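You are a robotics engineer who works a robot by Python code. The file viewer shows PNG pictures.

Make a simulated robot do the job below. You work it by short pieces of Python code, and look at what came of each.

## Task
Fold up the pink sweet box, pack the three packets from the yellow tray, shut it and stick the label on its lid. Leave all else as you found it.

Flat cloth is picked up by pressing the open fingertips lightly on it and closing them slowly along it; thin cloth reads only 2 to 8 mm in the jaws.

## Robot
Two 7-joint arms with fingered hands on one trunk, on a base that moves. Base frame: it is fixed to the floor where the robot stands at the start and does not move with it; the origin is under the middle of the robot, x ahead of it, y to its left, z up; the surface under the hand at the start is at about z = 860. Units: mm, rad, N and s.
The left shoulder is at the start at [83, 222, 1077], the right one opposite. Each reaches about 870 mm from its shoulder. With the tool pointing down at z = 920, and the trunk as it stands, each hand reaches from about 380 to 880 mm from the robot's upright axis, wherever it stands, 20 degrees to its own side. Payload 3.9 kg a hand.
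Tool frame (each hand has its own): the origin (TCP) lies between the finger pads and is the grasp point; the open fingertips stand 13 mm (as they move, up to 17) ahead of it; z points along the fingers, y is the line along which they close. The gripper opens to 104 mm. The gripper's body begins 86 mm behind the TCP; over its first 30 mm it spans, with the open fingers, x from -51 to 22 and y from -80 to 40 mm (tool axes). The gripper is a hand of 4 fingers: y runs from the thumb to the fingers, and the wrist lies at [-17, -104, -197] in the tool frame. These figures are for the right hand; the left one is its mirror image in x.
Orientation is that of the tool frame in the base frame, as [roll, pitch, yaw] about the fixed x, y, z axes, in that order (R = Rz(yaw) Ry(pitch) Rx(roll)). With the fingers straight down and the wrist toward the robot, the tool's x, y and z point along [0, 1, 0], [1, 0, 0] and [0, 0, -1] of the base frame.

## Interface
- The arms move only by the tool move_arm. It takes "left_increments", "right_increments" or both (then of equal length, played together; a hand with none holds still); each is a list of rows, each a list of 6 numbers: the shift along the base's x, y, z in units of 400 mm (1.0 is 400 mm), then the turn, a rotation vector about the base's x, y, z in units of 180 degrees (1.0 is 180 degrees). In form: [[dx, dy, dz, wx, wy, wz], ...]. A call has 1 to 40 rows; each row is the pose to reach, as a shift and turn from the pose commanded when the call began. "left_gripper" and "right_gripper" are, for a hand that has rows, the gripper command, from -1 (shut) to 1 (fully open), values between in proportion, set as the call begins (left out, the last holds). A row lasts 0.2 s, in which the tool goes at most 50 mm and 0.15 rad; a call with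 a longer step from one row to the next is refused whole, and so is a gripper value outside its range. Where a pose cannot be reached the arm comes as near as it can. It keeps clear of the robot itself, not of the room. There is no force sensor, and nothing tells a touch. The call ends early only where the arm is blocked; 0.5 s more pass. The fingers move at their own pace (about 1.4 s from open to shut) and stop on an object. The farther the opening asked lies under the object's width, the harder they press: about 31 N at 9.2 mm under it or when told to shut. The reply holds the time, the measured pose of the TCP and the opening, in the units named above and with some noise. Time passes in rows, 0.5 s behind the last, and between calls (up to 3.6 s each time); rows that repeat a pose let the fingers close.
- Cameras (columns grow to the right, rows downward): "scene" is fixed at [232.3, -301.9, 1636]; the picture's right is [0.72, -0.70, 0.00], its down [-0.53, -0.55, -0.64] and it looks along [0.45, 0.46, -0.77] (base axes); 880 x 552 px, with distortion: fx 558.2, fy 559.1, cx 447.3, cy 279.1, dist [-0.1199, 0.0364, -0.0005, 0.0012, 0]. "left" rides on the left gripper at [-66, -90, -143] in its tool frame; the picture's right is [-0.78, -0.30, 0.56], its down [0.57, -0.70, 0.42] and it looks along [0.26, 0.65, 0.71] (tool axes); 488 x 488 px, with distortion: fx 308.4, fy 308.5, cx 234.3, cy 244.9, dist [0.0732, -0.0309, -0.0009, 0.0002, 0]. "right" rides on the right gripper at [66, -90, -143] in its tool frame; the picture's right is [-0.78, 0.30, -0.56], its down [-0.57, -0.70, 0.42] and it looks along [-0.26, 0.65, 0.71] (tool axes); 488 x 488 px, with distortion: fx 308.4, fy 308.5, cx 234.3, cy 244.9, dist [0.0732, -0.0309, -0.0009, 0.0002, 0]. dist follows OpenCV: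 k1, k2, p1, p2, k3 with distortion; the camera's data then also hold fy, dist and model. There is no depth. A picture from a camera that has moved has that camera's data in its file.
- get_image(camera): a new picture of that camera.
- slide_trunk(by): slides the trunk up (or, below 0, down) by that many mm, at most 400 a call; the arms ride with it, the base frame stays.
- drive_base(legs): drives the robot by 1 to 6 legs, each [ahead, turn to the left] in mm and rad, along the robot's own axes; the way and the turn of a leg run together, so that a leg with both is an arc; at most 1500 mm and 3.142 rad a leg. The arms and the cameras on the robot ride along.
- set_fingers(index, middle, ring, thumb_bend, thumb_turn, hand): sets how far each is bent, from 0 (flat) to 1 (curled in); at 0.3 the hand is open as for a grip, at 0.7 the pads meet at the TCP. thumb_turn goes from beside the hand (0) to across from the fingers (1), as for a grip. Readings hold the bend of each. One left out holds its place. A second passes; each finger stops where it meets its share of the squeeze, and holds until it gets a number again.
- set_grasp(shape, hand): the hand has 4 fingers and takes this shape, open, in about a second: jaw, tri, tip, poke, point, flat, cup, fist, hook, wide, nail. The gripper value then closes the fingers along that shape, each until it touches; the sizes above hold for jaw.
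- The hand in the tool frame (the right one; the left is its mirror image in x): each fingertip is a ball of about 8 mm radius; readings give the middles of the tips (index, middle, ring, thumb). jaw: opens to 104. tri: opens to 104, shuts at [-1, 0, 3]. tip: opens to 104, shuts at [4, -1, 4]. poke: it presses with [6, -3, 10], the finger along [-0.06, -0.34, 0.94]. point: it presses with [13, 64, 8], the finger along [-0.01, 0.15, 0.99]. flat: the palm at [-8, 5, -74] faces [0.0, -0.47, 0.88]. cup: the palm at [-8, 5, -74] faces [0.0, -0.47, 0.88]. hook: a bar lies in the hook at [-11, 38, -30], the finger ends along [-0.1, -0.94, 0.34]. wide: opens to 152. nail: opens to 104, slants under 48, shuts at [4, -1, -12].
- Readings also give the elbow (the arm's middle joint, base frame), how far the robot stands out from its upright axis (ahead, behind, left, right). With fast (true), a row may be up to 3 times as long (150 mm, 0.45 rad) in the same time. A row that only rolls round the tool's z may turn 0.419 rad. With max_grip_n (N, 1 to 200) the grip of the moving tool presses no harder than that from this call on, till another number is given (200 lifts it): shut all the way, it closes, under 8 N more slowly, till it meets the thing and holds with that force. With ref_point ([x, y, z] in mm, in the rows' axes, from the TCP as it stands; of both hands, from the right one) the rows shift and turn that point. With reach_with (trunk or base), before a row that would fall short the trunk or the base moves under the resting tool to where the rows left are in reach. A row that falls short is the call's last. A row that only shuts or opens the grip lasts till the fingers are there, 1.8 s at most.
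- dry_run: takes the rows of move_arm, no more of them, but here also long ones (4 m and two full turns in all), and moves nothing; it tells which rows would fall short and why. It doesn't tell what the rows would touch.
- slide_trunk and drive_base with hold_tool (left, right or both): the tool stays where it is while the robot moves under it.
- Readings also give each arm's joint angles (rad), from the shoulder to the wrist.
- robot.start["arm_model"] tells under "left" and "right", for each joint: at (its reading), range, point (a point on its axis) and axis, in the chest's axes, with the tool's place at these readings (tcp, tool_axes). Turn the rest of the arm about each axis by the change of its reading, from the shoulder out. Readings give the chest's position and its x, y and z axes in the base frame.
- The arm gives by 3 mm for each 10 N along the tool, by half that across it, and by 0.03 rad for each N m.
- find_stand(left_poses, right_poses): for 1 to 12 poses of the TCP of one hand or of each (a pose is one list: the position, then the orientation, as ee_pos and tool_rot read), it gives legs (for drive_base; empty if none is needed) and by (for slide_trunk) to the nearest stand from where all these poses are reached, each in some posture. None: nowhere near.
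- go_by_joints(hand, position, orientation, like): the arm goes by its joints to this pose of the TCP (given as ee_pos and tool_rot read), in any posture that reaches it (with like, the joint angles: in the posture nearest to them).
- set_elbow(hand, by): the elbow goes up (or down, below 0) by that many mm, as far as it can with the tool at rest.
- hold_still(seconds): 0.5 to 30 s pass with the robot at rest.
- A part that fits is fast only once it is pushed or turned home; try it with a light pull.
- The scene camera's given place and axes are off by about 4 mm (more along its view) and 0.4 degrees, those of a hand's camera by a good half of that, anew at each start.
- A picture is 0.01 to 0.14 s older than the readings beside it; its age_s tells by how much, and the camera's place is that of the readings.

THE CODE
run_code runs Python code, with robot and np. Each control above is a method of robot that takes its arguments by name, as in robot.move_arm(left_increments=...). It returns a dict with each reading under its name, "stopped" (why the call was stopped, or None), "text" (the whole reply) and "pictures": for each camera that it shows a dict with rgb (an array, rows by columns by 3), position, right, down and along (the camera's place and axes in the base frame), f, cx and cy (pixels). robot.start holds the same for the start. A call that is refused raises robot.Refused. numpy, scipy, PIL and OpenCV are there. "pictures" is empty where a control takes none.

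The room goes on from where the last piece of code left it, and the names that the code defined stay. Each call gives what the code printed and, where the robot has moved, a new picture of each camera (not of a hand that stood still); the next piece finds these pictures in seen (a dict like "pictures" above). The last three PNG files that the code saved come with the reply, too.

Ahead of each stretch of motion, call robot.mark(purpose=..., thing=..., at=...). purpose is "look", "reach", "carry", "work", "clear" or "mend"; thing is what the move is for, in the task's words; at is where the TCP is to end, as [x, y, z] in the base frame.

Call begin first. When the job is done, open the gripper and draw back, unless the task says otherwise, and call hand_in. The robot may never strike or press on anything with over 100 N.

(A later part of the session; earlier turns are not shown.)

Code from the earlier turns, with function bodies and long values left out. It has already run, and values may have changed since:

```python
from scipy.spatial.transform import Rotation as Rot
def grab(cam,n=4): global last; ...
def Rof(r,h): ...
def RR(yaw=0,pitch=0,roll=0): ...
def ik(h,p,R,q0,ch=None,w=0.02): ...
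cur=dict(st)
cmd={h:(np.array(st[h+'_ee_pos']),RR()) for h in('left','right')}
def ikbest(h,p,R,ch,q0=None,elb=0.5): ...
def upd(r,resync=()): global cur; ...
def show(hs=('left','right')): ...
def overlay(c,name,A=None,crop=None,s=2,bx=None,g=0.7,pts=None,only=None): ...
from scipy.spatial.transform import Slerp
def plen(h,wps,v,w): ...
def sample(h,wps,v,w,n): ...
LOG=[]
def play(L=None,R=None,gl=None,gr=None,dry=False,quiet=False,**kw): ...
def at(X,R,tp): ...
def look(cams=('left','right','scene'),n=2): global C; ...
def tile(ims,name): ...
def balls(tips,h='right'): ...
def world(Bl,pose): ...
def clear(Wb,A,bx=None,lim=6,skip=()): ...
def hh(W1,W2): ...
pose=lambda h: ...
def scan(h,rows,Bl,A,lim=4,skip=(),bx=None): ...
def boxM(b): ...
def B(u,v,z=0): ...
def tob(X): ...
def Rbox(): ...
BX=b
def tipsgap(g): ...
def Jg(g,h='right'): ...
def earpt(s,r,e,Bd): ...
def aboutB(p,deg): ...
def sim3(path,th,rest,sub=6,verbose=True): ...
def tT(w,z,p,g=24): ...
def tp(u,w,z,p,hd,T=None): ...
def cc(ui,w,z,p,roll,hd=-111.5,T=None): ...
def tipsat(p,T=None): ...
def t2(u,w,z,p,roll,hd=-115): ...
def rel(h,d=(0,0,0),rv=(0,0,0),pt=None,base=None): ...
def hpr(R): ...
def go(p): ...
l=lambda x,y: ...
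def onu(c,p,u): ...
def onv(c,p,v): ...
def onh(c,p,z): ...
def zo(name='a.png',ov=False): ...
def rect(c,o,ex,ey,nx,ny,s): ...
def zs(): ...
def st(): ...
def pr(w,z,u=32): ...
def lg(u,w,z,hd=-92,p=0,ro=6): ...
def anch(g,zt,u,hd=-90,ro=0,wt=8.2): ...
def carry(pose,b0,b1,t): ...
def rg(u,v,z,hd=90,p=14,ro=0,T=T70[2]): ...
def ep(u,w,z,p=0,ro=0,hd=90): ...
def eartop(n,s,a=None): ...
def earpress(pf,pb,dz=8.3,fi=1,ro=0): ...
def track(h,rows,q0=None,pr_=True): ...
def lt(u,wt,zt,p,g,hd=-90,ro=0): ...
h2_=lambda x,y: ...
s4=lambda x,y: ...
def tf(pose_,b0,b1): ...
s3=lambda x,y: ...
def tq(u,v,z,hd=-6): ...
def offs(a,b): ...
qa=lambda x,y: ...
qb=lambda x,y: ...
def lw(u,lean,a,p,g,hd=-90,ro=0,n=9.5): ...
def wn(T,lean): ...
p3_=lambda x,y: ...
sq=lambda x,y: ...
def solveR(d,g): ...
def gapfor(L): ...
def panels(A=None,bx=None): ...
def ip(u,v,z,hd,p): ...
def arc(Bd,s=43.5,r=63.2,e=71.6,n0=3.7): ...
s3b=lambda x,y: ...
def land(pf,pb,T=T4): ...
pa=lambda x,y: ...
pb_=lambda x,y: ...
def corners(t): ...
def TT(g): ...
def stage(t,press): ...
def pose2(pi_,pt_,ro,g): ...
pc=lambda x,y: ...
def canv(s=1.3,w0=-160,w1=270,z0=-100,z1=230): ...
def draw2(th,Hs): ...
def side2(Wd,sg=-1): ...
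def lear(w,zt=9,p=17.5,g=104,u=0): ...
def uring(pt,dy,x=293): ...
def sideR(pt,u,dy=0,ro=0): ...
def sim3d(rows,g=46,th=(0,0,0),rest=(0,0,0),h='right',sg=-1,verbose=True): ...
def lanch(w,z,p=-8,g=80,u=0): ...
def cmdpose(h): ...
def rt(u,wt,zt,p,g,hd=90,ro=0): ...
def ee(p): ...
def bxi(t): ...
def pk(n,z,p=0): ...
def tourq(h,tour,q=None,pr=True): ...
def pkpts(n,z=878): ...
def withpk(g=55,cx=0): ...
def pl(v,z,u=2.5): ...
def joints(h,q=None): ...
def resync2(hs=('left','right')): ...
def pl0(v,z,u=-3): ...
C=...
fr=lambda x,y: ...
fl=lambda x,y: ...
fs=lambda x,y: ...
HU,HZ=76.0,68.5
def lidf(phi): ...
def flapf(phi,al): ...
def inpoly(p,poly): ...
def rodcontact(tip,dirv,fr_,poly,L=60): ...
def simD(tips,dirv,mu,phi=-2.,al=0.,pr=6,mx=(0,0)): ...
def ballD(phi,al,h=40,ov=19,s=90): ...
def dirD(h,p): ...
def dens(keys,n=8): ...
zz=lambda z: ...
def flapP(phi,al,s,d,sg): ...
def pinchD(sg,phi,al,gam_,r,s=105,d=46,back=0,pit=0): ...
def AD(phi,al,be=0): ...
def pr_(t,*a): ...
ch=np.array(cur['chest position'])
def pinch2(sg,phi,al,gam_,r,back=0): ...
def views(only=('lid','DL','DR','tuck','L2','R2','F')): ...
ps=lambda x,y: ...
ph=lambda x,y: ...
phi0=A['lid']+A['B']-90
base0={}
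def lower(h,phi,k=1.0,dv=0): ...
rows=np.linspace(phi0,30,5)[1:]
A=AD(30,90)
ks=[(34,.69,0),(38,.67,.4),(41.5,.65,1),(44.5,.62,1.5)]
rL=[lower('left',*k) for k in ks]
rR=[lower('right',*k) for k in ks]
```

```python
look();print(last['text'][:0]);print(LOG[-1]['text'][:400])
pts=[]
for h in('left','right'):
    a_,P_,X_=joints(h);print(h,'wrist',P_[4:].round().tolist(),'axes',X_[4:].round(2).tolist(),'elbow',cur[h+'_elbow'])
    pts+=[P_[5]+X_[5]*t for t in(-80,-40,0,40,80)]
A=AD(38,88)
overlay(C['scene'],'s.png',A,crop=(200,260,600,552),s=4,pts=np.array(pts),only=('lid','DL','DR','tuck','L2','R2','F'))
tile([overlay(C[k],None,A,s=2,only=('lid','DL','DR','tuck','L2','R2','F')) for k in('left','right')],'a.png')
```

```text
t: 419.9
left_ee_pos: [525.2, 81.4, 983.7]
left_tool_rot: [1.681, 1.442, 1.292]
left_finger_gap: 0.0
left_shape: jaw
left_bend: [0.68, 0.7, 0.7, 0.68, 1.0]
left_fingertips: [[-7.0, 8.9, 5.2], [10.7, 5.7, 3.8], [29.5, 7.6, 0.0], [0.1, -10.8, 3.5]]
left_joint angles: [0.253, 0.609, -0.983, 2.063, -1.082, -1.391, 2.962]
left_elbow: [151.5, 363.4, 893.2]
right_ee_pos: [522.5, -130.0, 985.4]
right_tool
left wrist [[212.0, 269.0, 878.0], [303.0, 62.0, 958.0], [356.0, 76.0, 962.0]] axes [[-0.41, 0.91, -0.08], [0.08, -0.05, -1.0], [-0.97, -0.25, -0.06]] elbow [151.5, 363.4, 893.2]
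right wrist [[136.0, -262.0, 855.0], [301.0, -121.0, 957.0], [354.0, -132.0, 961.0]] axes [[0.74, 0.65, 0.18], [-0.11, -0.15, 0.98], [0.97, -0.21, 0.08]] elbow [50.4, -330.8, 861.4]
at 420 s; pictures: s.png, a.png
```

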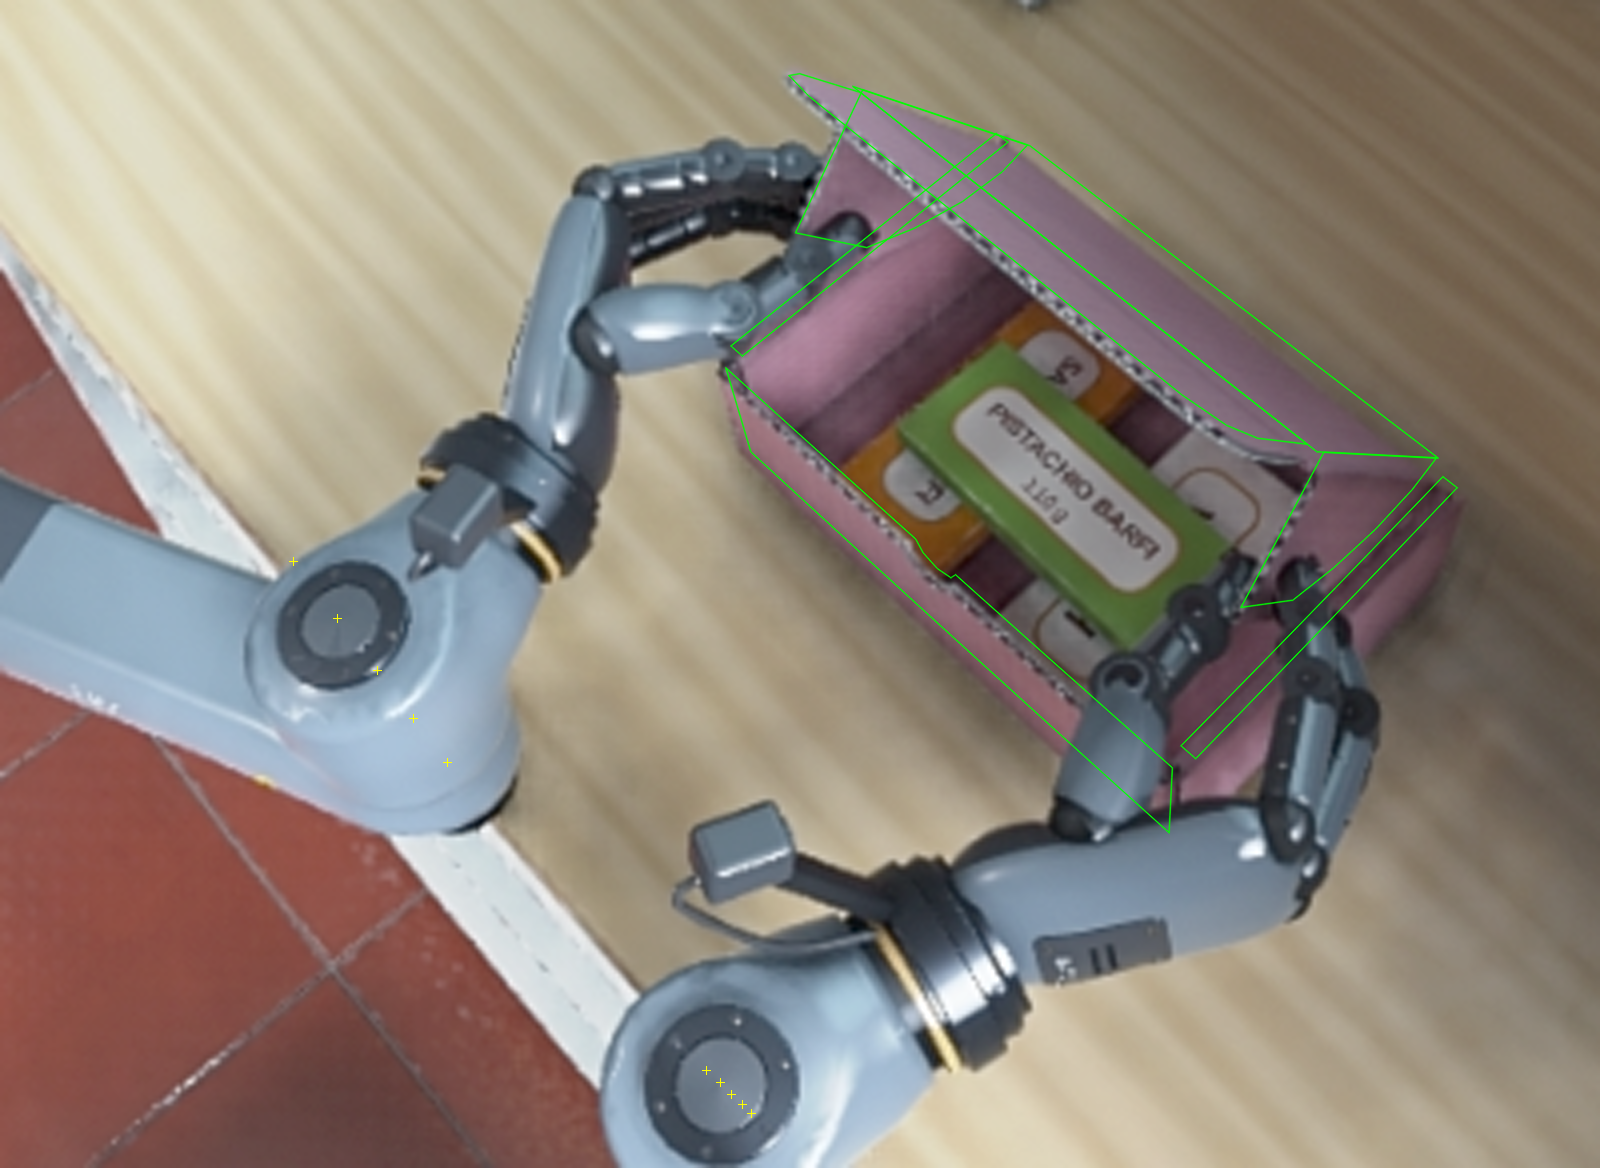

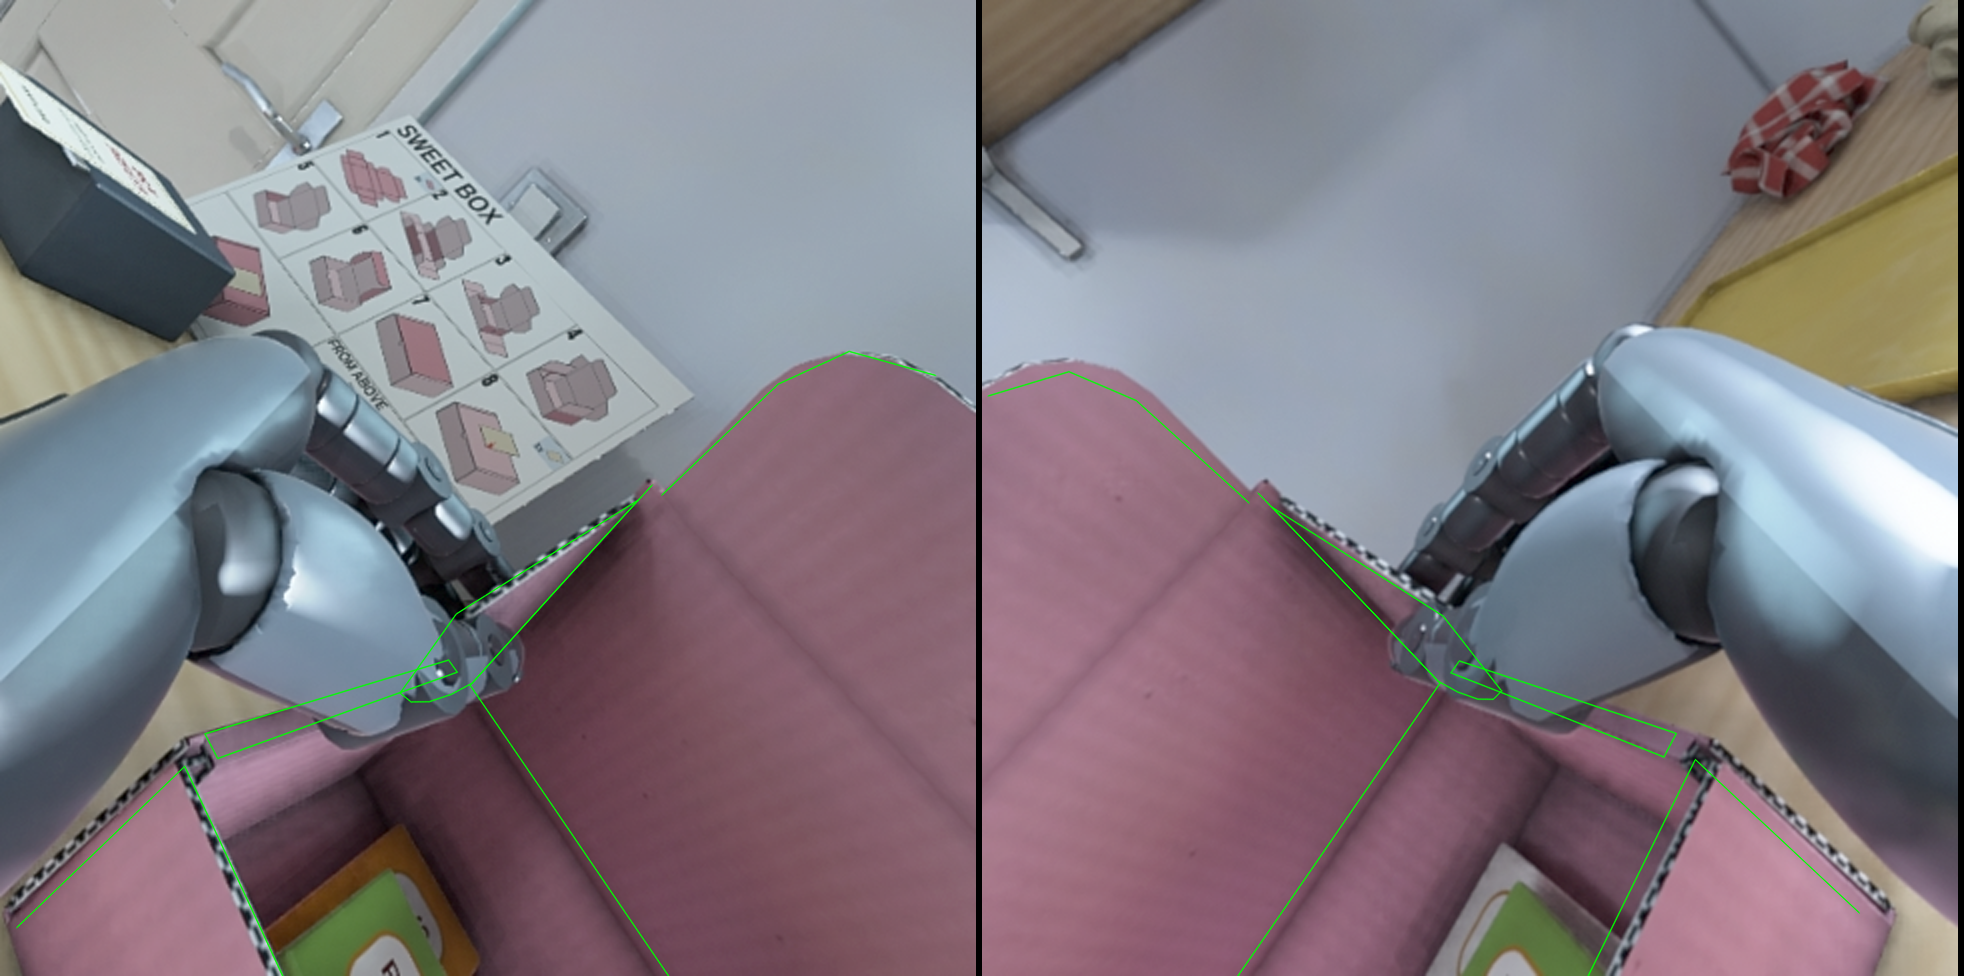

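```python
for h in('left','right'):
    p,R,rs,t=cmdpose(h);print(h,p.round(1),cur[h+'_ee_pos'],Rot.from_matrix(R@Rof(cur,h).T).as_rotvec().round(3),round(rs,2))
resync2()
phi0=38;base0={h:cmd[h] for h in('left','right')}
def wristlow(h,q):
    a_,P_,X_=joints(h,q);ax=X_[5];lo=[]
    for sgn,L_ in((1,95),(-1,95)):
        e=P_[5]+sgn*L_*ax;lo.append(e[2]-30*np.sqrt(max(0,1-ax[2]**2)))
    return round(min(lo)-860.5,1),P_[5].round()
ks=[(39.5,-2,0.3),(42,-1.6,.6),(44.5,-1.3,1)]
rL=[lower('left',*k) for k in ks];rR=[lower('right',*k) for k in ks]
for h,r_ in(('left',rL),('right',rR)):
    q=np.array(cur[h+'_joint angles']);print(h,wristlow(h,q))
    for p,k in zip(r_,ks):
        q,_,_=ik(h,*p,q,ch);print(q.round(2),wristlow(h,q),clear(world(Jg(3,h),p),AD(k[0],88),lim=14,skip=['DL','DR']))
print([(be,clear(world(Jg(3,'left'),rL[-1]),AD(44,88,be),lim=60).get('tuck')) for be in(50,60,70,80)])
play(rL,rR,dry=True)
```

```text
left [526.6  80.2 982.8] [525.2, 81.4, 983.7] [-0.001 -0.023  0.013] 1.35
right [ 525.5 -130.2  983.5] [522.5, -130.0, 985.4] [ 0.004 -0.03  -0.074] 0.91
left (np.float64(0.2), array([303.,  62., 958.]))
[ 0.25  0.59 -0.98  2.08 -1.04 -1.4   2.92] (np.float64(5.2), array([302.,  60., 963.])) {'L1': ('ringT', 11.4), 'L2': ('ringT', 11.3), 'L3': ('ringT', 11.8)}
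[ 0.24  0.59 -0.98  2.11 -0.98 -1.42  2.86] (np.float64(13.3), array([300.,  60., 972.])) {'FL': ('ringT', 11.0), 'L1': ('ringT', 7.0), 'L2': ('ringT', 6.9), 'L3': ('ringT', 7.7)}
[ 0.24  0.58 -0.98  2.12 -0.95 -1.43  2.83] (np.float64(16.5), array([298.,  61., 976.])) {'FL': ('ringT', 6.1), 'L1': ('ringT', 2.6), 'L2': ('ringT', 2.5), 'L3': ('ringT', 3.7)}
right (np.float64(-2.6), array([ 301., -121.,  957.]))
[-0.12  0.43 -0.63  2.13 -1.19 -0.94  2.8 ] (np.float64(1.1), array([ 300., -122.,  961.])) {'R1': ('ringT', 12.4), 'R2': ('ringT', 12.4)}
[-0.13  0.42 -0.64  2.17 -1.11 -0.97  2.71] (np.float64(9.5), array([ 297., -123.,  970.])) {'FR': ('ringT', 12.2), 'R1': ('ringT', 8.0), 'R2': ('ringT', 8.0), 'R3': ('ringT', 11.0)}
[-0.13  0.42 -0.64  2.18 -1.07 -0.99  2.67] (np.float64(12.9), array([ 295., -123.,  973.])) {'FR': ('ringT', 8.3), 'R1': ('ringT', 3.8), 'R2': ('ringT', 3.8), 'R3': ('ringT', 7.7)}
[(50, ('thumb0', 36.9)), (60, ('thumb0', 27.9)), (70, ('thumb1', 19.3)), (80, ('thumb1', 12.2))]
every row is in reach
at 420 s; pictures: scene
```

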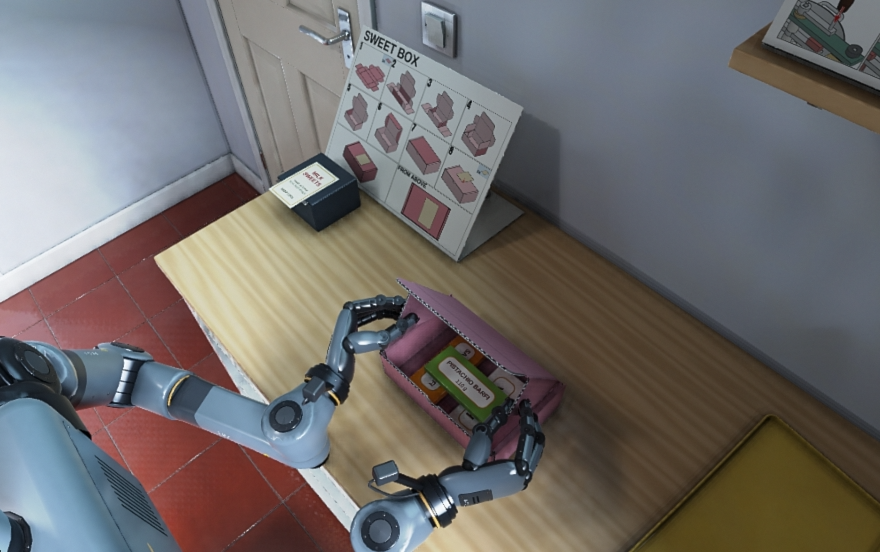

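```python
ks=[(39,-3.5,0.3),(41.5,-2,.6),(44,-1.5,1)]
rL=[lower('left',*k) for k in ks];rR=[lower('right',*k) for k in ks]
robot.mark(purpose='mend',thing='lift the wrists off the table edge while lowering the lid',at=[float(x) for x in rR[-1][0]])
play(rL,rR,gl=0,gr=0,max_grip_n=2.5)
look();A=AD(43,88)
overlay(C['scene'],'s.png',A,crop=(330,250,600,500),s=5,only=('lid','DL','DR','tuck','L2','R2','F','R1'))
tile([overlay(C[k],None,A,s=2,only=('lid','DL','DR','tuck','L2','R2','F')) for k in('left','right')],'a.png')
print([wristlow(h,None) for h in('left','right')])
```

```text
t 421.4 stopped None chest [-8.6, -1.0, 1134.9]
left [521.7, 83.5, 976.5] err [-0.4  2.3  3.7] [ 0.001 -0.001 -0.   ] gap 1.1 jaw q [0.2, 0.55, -0.93, 2.14, -0.96, -1.4, 2.79]
    tips [[-7.3, 7.5, 5.0], [10.5, 6.9, 4.0], [29.5, 7.6, 0.0], [0.9, -12.1, 3.3]] bend [0.68, 0.7, 0.7, 0.68, 1.0]
    base [[530.1, 87.6, 983.4], [526.8, 89.6, 966.0], [521.2, 94.0, 947.9], [519.9, 71.3, 974.3]]
right [518.9, -132.7, 976.5] err [-1.9 -1.1  3.7] [ 0.001  0.001 -0.002] gap 0.1 jaw q [-0.13, 0.4, -0.64, 2.2, -1.05, -1.0, 2.62]
    tips [[7.1, 7.9, 5.5], [-10.5, 7.2, 4.7], [-30.3, 10.6, -0.4], [0.4, -11.4, 3.1]] bend [0.69, 0.7, 0.69, 0.7, 1.0]
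    base [[528.0, -136.6, 983.2], [525.1, -138.5, 965.9], [519.9, -146.2, 947.4], [516.8, -121.1, 975.7]]
[(np.float64(24.6), array([299.,  63., 984.])), (np.float64(22.6), array([ 296., -122.,  982.]))]
at 421 s; pictures: scene, right, left, s.png, a.png
```

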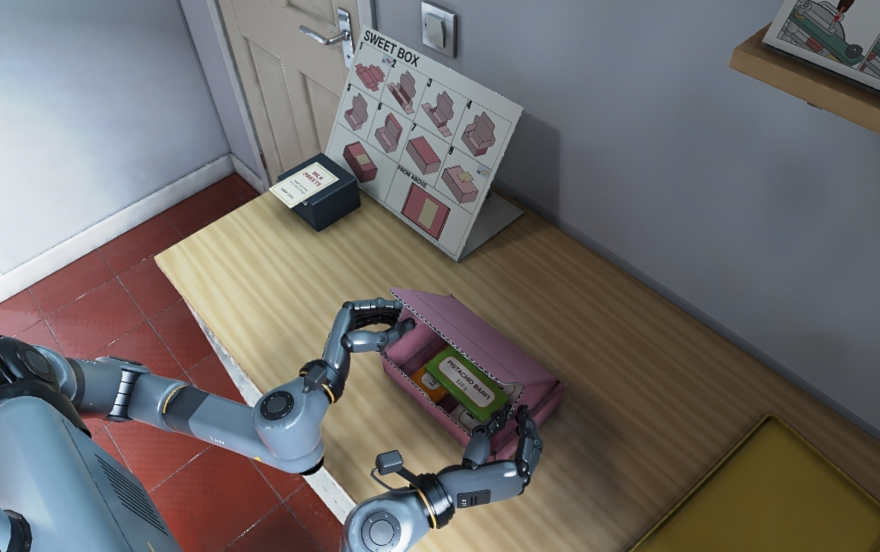

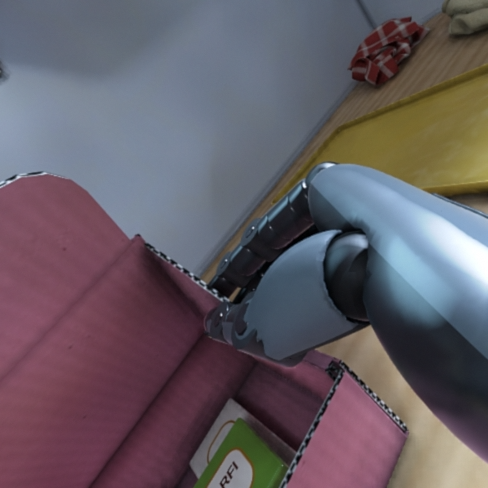

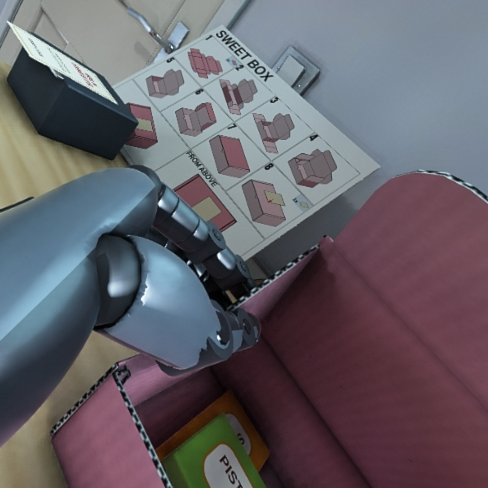

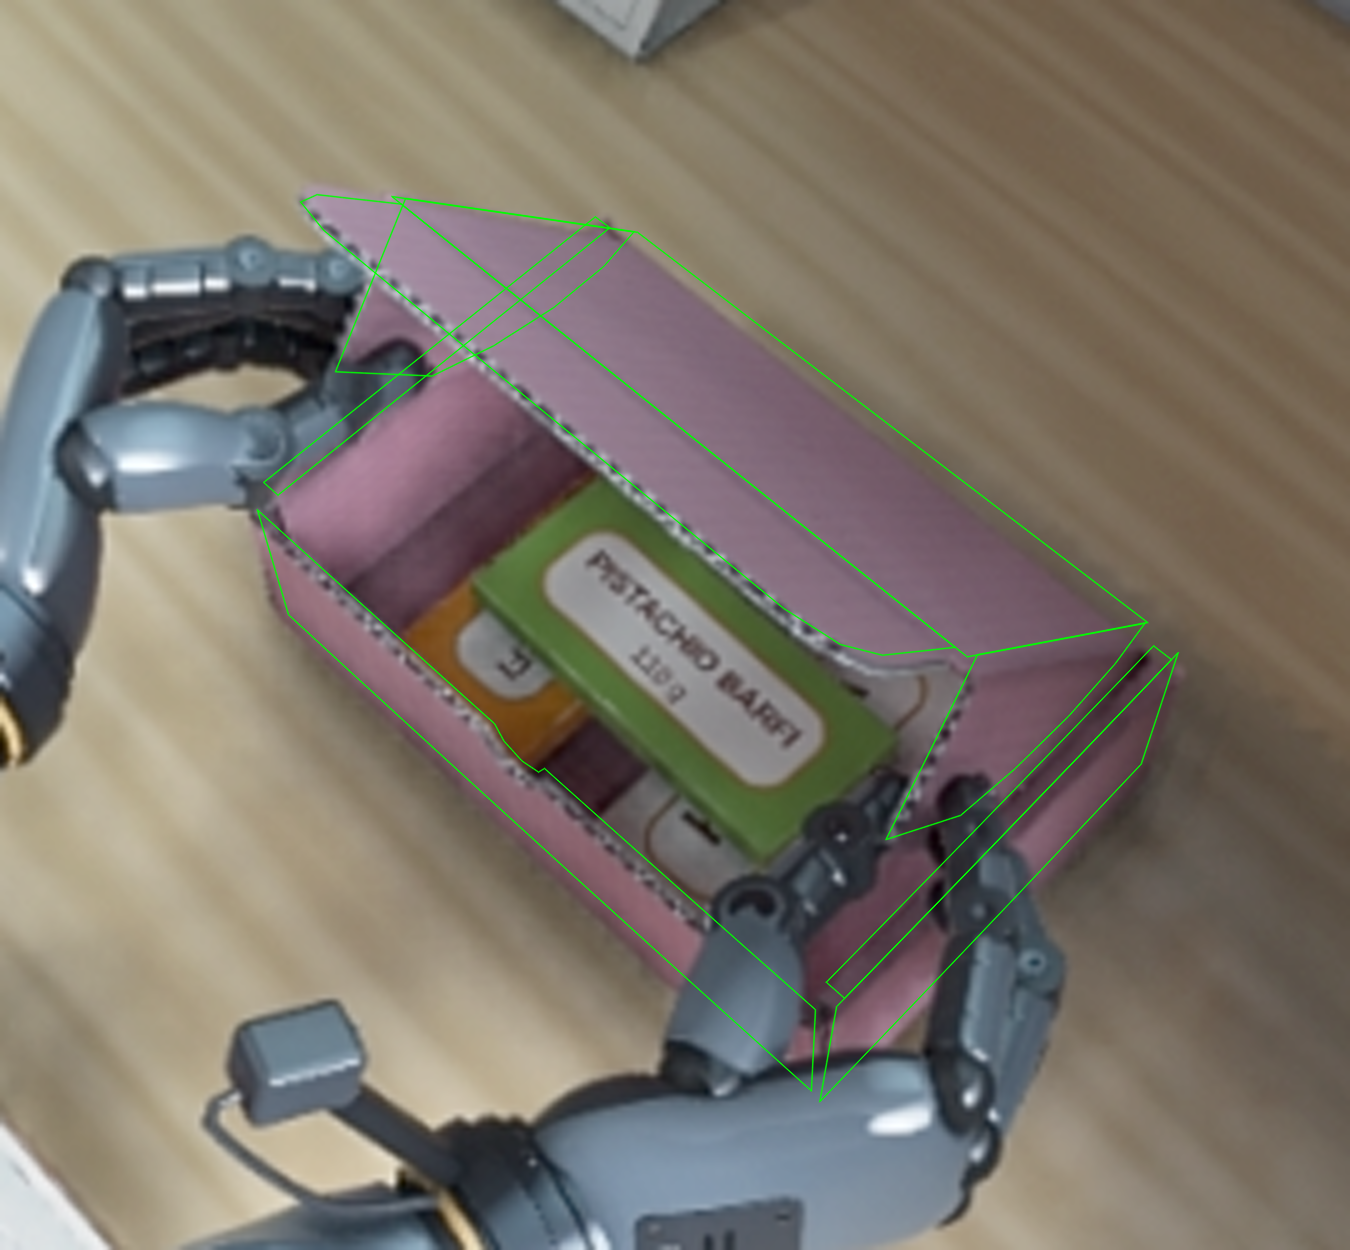

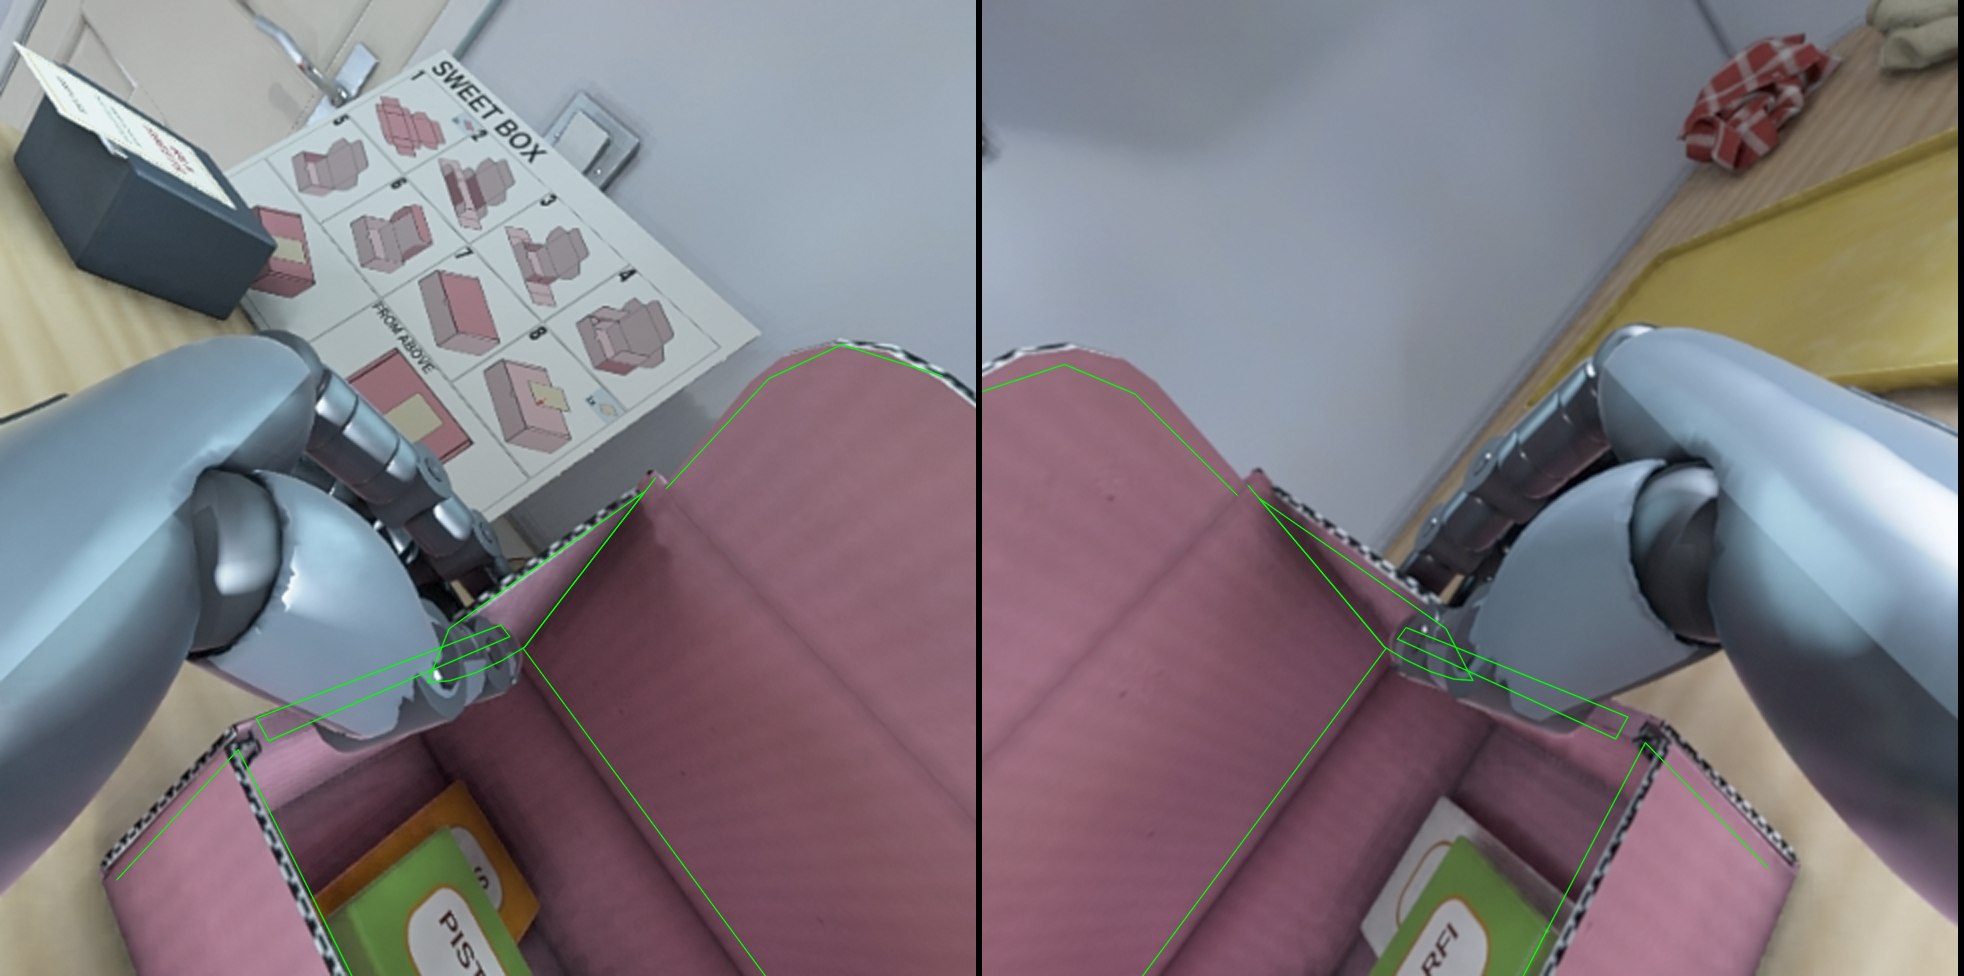

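```python
BX.update(x=551.8,y=-22.8,yaw=1.0)
def tuckpose(phi,be,r,v,pit,hd=10,gap=50,off=0):
    es,en=lidf(phi);ps_=np.radians(phi+be);dr=np.array([-np.sin(ps_),0,np.cos(ps_)]);no=np.array([np.cos(ps_),0,np.sin(ps_)])
    R=RR(hd,pit);T=tipsgap(gap)[:3];rad=np.array([8.3,8.3,7.8]);Tw=T@R.T
    X=np.array([HU,v,HZ])+146*es+r*dr+(3+off)*no
    lift=np.max(rad-(Tw-Tw[1])@no)
    c=X+lift*no
    return at(B(*c),Rbox()@R,T[1])
keyT=[(43,0,54,-8,8),(43,20,53,-8,11),(43,40,51,-8,15),(43,60,49,-8,19),(43,78,47,-8,23)]
WLp=world(balls(np.array(cur['left_fingertips'])*[-1,1,1],'left'),pose('left'))
for k in keyT:
    p=tuckpose(*k);Wr=world(Jg(50),p);print(k,tob(p[0])[0],clear(Wr,AD(k[0],86,k[1]),lim=10),hh(WLp,Wr))
print(tob(WLp[0][WLp[1]=='cam',:3]))
p0,R0_=cmd['right'];print(tob(p0),np.round(hpr(R0_)))
pre=tuckpose(*keyT[0],off=12)
w1=(p0-R0_[:,2]*20+Rbox()@[0,-1,2],R0_);w2=(p0-R0_[:,2]*42+Rbox()@[0,-12,12],R0_)
sl=Slerp([0,1],Rot.from_matrix([R0_,pre[1]]));rr=lambda t:sl(t).as_matrix()
wR=[w1,w2,(B(-92,-150,165),rr(.2)),(B(-105,-135,215),rr(.42)),(B(-100,-85,248),rr(.68)),(B(-84,-30,250),rr(.9)),pre]
print(tob(w2[0]),tob(pre[0]),Rot.from_matrix(pre[1]@R0_.T).magnitude())
n=int(np.ceil(plen('right',wR,34,.13)[2][-1]));rR=sample('right',wR,34,.13,n);print(n)
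A=AD(43,86);scan('right',rR[:3],Jg(24),A,lim=10);scan('right',rR[2:],Jg(50),A,lim=12)
print([hh(WLp,world(Jg(50),p))[2] for p in rR])
play(None,rR+[tuckpose(*k) for k in dens(keyT,2)],dry=True)
q=np.array(cur['right_joint angles'])
for p in rR[::2]+[tuckpose(*k) for k in keyT]:
    q,_,_=ik('right',*p,q,ch);print(q.round(2),wristlow('right',q))
```

```text
(43, 0, 54, -8, 8) [-85.6  -3.1 225. ] {'tuck': ('indexT', 1.9)} ('cam', 'thumb2', 78.8)
(43, 20, 53, -8, 11) [-100.3   -3.1  209.8] {'tuck': ('indexT', 2.0)} ('cam', 'thumb2', 65.5)
(43, 40, 51, -8, 15) [-107.9   -3.   189.7] {'tuck': ('indexT', 2.1)} ('cam', 'thumb1', 56.0)
(43, 60, 49, -8, 19) [-108.7   -3.   169.5] {'tuck': ('middleT', 2.2)} ('cam', 'thumb0', 50.9)
(43, 78, 47, -8, 23) [-104.1   -2.9  152.7] {'tuck': ('middleT', 2.2)} ('cam', 'cam', 47.3)
[[-198.4   69.3  201.7]
 [-209.9   82.6  178.4]]
[[ -32.9 -108.3  110.4]] [-40.  26.  81.]
[[ -70.9 -137.1  128.6]] [[-76.8  -3.1 233.2]] 1.7521202881645102
16
right 0 {'DR': ('thumbT', 7.2)}
[113.3, 136.2, 148.7, 160.2, 168.2, 169.5, 165.7, 160.9, 152.1, 144.2, 136.8, 127.8, 117.8, 109.0, 99.1, 87.2]
right hand would fall short: row 4, 5, 6, 7, 8, 9, 10, 11, 12, 13, 14, 15, 16, 17, 18, 19, 20, 21, 22, 23, 24, 25 (row 4: joint 4 at its end (1 is at the shoulder); short by 11.0 mm and 0.087 rad; another posture of the arm reaches the last pose; with reach_with the robot looks for a place from which the rows are in reach)
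[-0.22  0.46 -0.62  2.29 -1.06 -0.99  2.63] (np.float64(27.2), array([ 273., -140.,  987.]))
[-0.27  0.63 -0.56  2.48 -0.85 -1.    2.42] (np.float64(66.8), array([ 251., -178., 1026.]))
[-0.41  0.3  -0.48  2.5  -0.91 -0.72  1.97] (np.float64(79.9), array([ 244., -185., 1032.]))
[ 0.   -0.39 -0.57  2.5  -0.9  -1.46  0.88] (np.float64(264.1), array([ 265., -144., 1164.]))
[ 0.42 -0.39 -0.29  2.5  -0.6  -1.9   0.52] (np.float64(323.9), array([ 283., -176., 1223.]))
[ 0.51 -0.39 -0.27  2.5  -0.48 -1.96  0.36] (np.float64(336.8), array([ 284., -174., 1238.]))
[ 0.58 -0.39 -0.3   2.41 -0.46 -2.    0.26] (np.float64(357.0), array([ 300., -143., 1253.]))
[ 0.62 -0.39 -0.36  2.28 -0.47 -2.    0.16] (np.float64(365.4), array([ 320.,  -98., 1260.]))
[ 0.58 -0.39 -0.44  2.23 -0.49 -2.    0.12] (np.float64(350.2), array([ 325.,  -73., 1250.]))
[ 0.5  -0.39 -0.51  2.28 -0.52 -2.    0.12] (np.float64(338.1), array([ 311.,  -74., 1237.]))
[ 0.38 -0.34 -0.59  2.34 -0.52 -1.94  0.15] (np.float64(313.0), array([ 298.,  -75., 1215.]))
[ 0.25 -0.26 -0.69  2.39 -0.53 -1.8   0.21] (np.float64(277.4), array([ 287.,  -77., 1184.]))
[ 0.14 -0.17 -0.74  2.42 -0.54 -1.64  0.26] (np.float64(244.5), array([ 281.,  -79., 1155.]))
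at 421 s; pictures: scene
```

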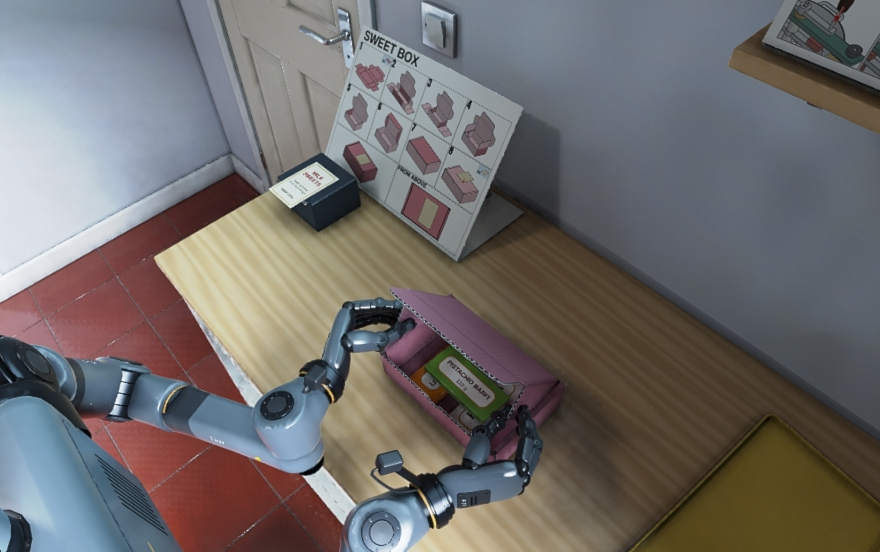

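```python
def tuckpose(phi,be,r,v,pit,hd=10,ro=0,gap=50,off=0):
    es,en=lidf(phi);ps_=np.radians(phi+be);dr=np.array([-np.sin(ps_),0,np.cos(ps_)]);no=np.array([np.cos(ps_),0,np.sin(ps_)])
    R=RR(hd,pit,ro);T=tipsgap(gap)[:3];rad=np.array([8.3,8.3,7.8]);Tw=T@R.T
    X=np.array([HU,v,HZ])+146*es+r*dr+(3+off)*no
    lift=np.max(rad-(Tw-Tw[1])@no)
    c=X+lift*no
    return at(B(*c),Rbox()@R,T[1])
for hd in(10,25,40):
  for p0_,p1_ in((0,25),(10,35),(-10,15)):
    q=np.array([0.88,0.66,-1.01,1.98,0.49,-1.56,1.27]);out=[]
    for k in((43,0,54,0,p0_),(43,78,47,0,(p0_+p1_)/2),(50,108,42,0,p1_),(66,108,40,0,p1_)):
        q,e1,e2,m=ikbest('right',*tuckpose(*k,hd=hd),ch,q);out.append((round(e1),round(m,2)))
    print(hd,p0_,p1_,out,q.round(2),clear(world(Jg(50),tuckpose(*k,hd=hd)),AD(66,86,108),lim=10))
```

```text
10 0 25 [(0, np.float64(0.16)), (0, np.float64(0.01)), (0, np.float64(0.12)), (0, np.float64(0.13))] [-0.09  0.01 -0.83  2.38 -0.58 -1.34  0.41] {'lid': ('middle1', 4.0), 'tuck': ('middle2', -2.8)}
10 10 35 [(0, np.float64(0.06)), (0, np.float64(0.1)), (0, np.float64(0.12)), (0, np.float64(0.14))] [-0.22  0.1  -0.86  2.37 -0.72 -1.03  0.54] {'lid': ('middle1', 9.3), 'tuck': ('middle2', -0.2)}
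10 -10 15 [(0, np.float64(0.31)), (0, np.float64(0.03)), (0, np.float64(0.16)), (0, np.float64(0.16))] [ 0.08 -0.05 -0.77  2.36 -0.45 -1.63  0.38] {'lid': ('middle1', -1.2), 'tuck': ('middle2', -5.2)}
25 0 25 [(0, np.float64(0.17)), (0, np.float64(0.03)), (0, np.float64(0.02)), (0, np.float64(0.02))] [-0.17 -0.04 -0.69  2.5  -0.22 -1.31  0.03] {'lid': ('ring1', 5.9), 'tuck': ('ring2', -0.5)}
25 10 35 [(0, np.float64(0.07)), (0, np.float64(0.01)), (0, np.float64(0.01)), (0, np.float64(0.01))] [-0.29  0.11 -0.71  2.5  -0.24 -0.96  0.11] {'tuck': ('ring2', 2.1)}
25 -10 15 [(0, np.float64(0.32)), (0, np.float64(0.03)), (0, np.float64(0.07)), (0, np.float64(0.06))] [ 0.03 -0.07 -0.64  2.45 -0.18 -1.61  0.09] {'lid': ('ring1', 0.7), 'tuck': ('ring2', -3.1)}
40 0 25 [(0, np.float64(0.22)), (0, np.float64(0.01)), (0, np.float64(0.01)), (0, np.float64(0.01))] [-0.19 -0.39 -0.47  2.5   0.07 -1.54 -0.53] {'lid': ('ring1', 5.6), 'tuck': ('ring2', -0.0)}
40 10 35 [(0, np.float64(0.12)), (0, np.float64(0.01)), (3, np.float64(0.01)), (4, np.float64(0.01))] [-0.24 -0.39 -0.39  2.5   0.25 -1.46 -0.62] {'lid': ('ring1', 9.6), 'tuck': ('ring2', 2.2)}
40 -10 15 [(0, np.float64(0.36)), (0, np.float64(0.06)), (0, np.float64(0.02)), (0, np.float64(0.02))] [ 0.07 -0.03 -0.46  2.49  0.19 -1.67 -0.12] {'lid': ('ring1', 1.2), 'tuck': ('ring2', -2.2)}
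at 421 s; pictures: none, as the robot has not moved
```

```python
for dx in(70,100,130):
  for hd,p0_,p1_ in((10,12,40),(20,12,40)):
    q=np.array([0.88,0.66,-1.01,1.98,0.49,-1.56,1.27]);out=[]
    for k in((43,0,54,0,p0_),(43,78,47,0,(p0_+p1_)/2),(50,108,42,0,p1_),(66,108,40,0,p1_)):
        q,e1,e2,m=ikbest('right',*tuckpose(*k,hd=hd),ch-[dx,0,0],q);out.append((round(e1),round(float(m),2)))
    print(dx,hd,p0_,p1_,out,q.round(2),clear(world(Jg(50),tuckpose(*k,hd=hd)),AD(66,86,108),lim=10))
  q=np.array(cur['right_joint angles']);o=[]
  for p in rR:
    q,e1,e2=ik('right',*p,q,ch-[dx,0,0]);o.append(round(q[3],2))
  print(o,q.round(2))
print({k:cur[k] for k in cur if 'stand' in k or 'base' in k})
```

```text
70 10 12 40 [(0, 0.25), (0, 0.22), (0, 0.29), (0, 0.32)] [ 0.05  0.27 -0.76  2.19 -0.63 -0.97  0.79] {'tuck': ('middle2', 1.1)}
70 20 12 40 [(0, 0.26), (0, 0.17), (0, 0.21), (0, 0.24)] [ 0.02  0.36 -0.69  2.27 -0.36 -0.84  0.62] {'tuck': ('ringT', 2.3)}
[np.float64(2.11), np.float64(2.21), np.float64(2.3), np.float64(2.38), np.float64(2.45), np.float64(2.5), np.float64(2.5), np.float64(2.5), np.float64(2.47), np.float64(2.44), np.float64(2.39), np.float64(2.33), np.float64(2.25), np.float64(2.17), np.float64(2.13), np.float64(2.06)] [ 0.91  0.22 -0.42  2.06  0.3  -2.    0.66]
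100 10 12 40 [(0, 0.35), (0, 0.23), (0, 0.33), (0, 0.38)] [ 0.32  0.56 -0.88  2.14 -0.52 -1.06  1.12] {'tuck': ('middle2', 1.1)}
100 20 12 40 [(0, 0.36), (0, 0.22), (0, 0.29), (0, 0.32)] [ 0.2   0.55 -0.74  2.19 -0.34 -0.84  0.87] {'tuck': ('ringT', 2.3)}
[np.float64(2.02), np.float64(2.12), np.float64(2.21), np.float64(2.29), np.float64(2.36), np.float64(2.42), np.float64(2.46), np.float64(2.47), np.float64(2.46), np.float64(2.44), np.float64(2.41), np.float64(2.36), np.float64(2.29), np.float64(2.21), np.float64(2.13), np.float64(2.05)] [ 1.2   0.8  -0.78  2.05  0.85 -1.62  1.07]
130 10 12 40 [(0, 0.46), (0, 0.3), (0, 0.4), (0, 0.44)] [ 0.61  0.77 -1.07  2.07 -0.41 -1.1   1.42] {'tuck': ('middle2', 1.1)}
130 20 12 40 [(0, 0.47), (0, 0.3), (0, 0.38), (0, 0.41)] [ 0.42  0.75 -0.87  2.1  -0.32 -0.82  1.16] {'tuck': ('ringT', 2.3)}
[np.float64(1.92), np.float64(2.03), np.float64(2.12), np.float64(2.2), np.float64(2.27), np.float64(2.32), np.float64(2.36), np.float64(2.37), np.float64(2.36), np.float64(2.34), np.float64(2.3), np.float64(2.25), np.float64(2.18), np.float64(2.11), np.float64(2.03), np.float64(1.94)] [ 1.23  0.78 -0.8   1.94  0.85 -1.56  1.02]
{'stands out': [549.0, 235.0, 425.0, 392.0]}
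at 421 s; pictures: none, as the robot has not moved
```

```python
robot.mark(purpose='work',thing='step back for room to fold the tuck, holding the lid',at=[float(x) for x in cmd['right'][0]])
r=robot.drive_base(legs=[[-130,0]],hold_tool='both');upd(r);print([l for l in r['text'].split('\n') if l.split(':')[0] not in r]);show()
ch=np.array(cur['chest position']);print(cur['chest axes'],[wristlow(h,None) for h in('left','right')],cur['left_elbow'],cur['right_elbow'])
look()
overlay(C['scene'],'s.png',A,crop=(330,250,600,500),s=5,only=('lid','DL','DR','tuck','L2','R2','F','R1'))
```

```text
[]
t 424.8 stopped None chest [-138.8, -0.4, 1133.9]
left [520.1, 83.4, 974.4] err [-2.   2.2  1.6] [ 0.002  0.002 -0.002] gap 0.0 jaw q [0.44, 0.45, -0.81, 1.76, -0.79, -1.22, 2.82]
    tips [[-7.3, 7.5, 5.0], [11.6, 6.9, 4.9], [29.5, 7.6, 0.0], [-0.4, -11.2, 2.8]] bend [0.68, 0.7, 0.7, 0.69, 1.0]
    base [[528.5, 87.5, 981.3], [525.9, 89.3, 962.6], [519.5, 94.0, 945.8], [518.3, 72.0, 973.6]]
right [517.2, -133.5, 975.1] err [-3.6 -1.9  2.3] [ 0.001  0.003 -0.004] gap 0.1 jaw q [0.21, 0.3, -0.52, 1.82, -0.89, -0.92, 2.61]
    tips [[7.1, 7.9, 5.5], [-10.5, 7.2, 4.7], [-30.3, 10.6, -0.4], [0.4, -11.4, 3.1]] bend [0.69, 0.7, 0.69, 0.69, 1.0]
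    base [[526.3, -137.5, 981.8], [523.4, -139.4, 964.5], [518.2, -147.0, 946.0], [515.2, -121.9, 974.3]]
[[1.0, -0.0015, 0.0005], [0.0015, 1.0, -0.0001], [-0.0005, 0.0001, 1.0]] [(np.float64(24.1), array([299.,  64., 984.])), (np.float64(20.7), array([ 296., -122.,  980.]))] [83.2, 318.9, 903.4] [22.5, -292.6, 866.1]
at 425 s; pictures: scene, s.png
```

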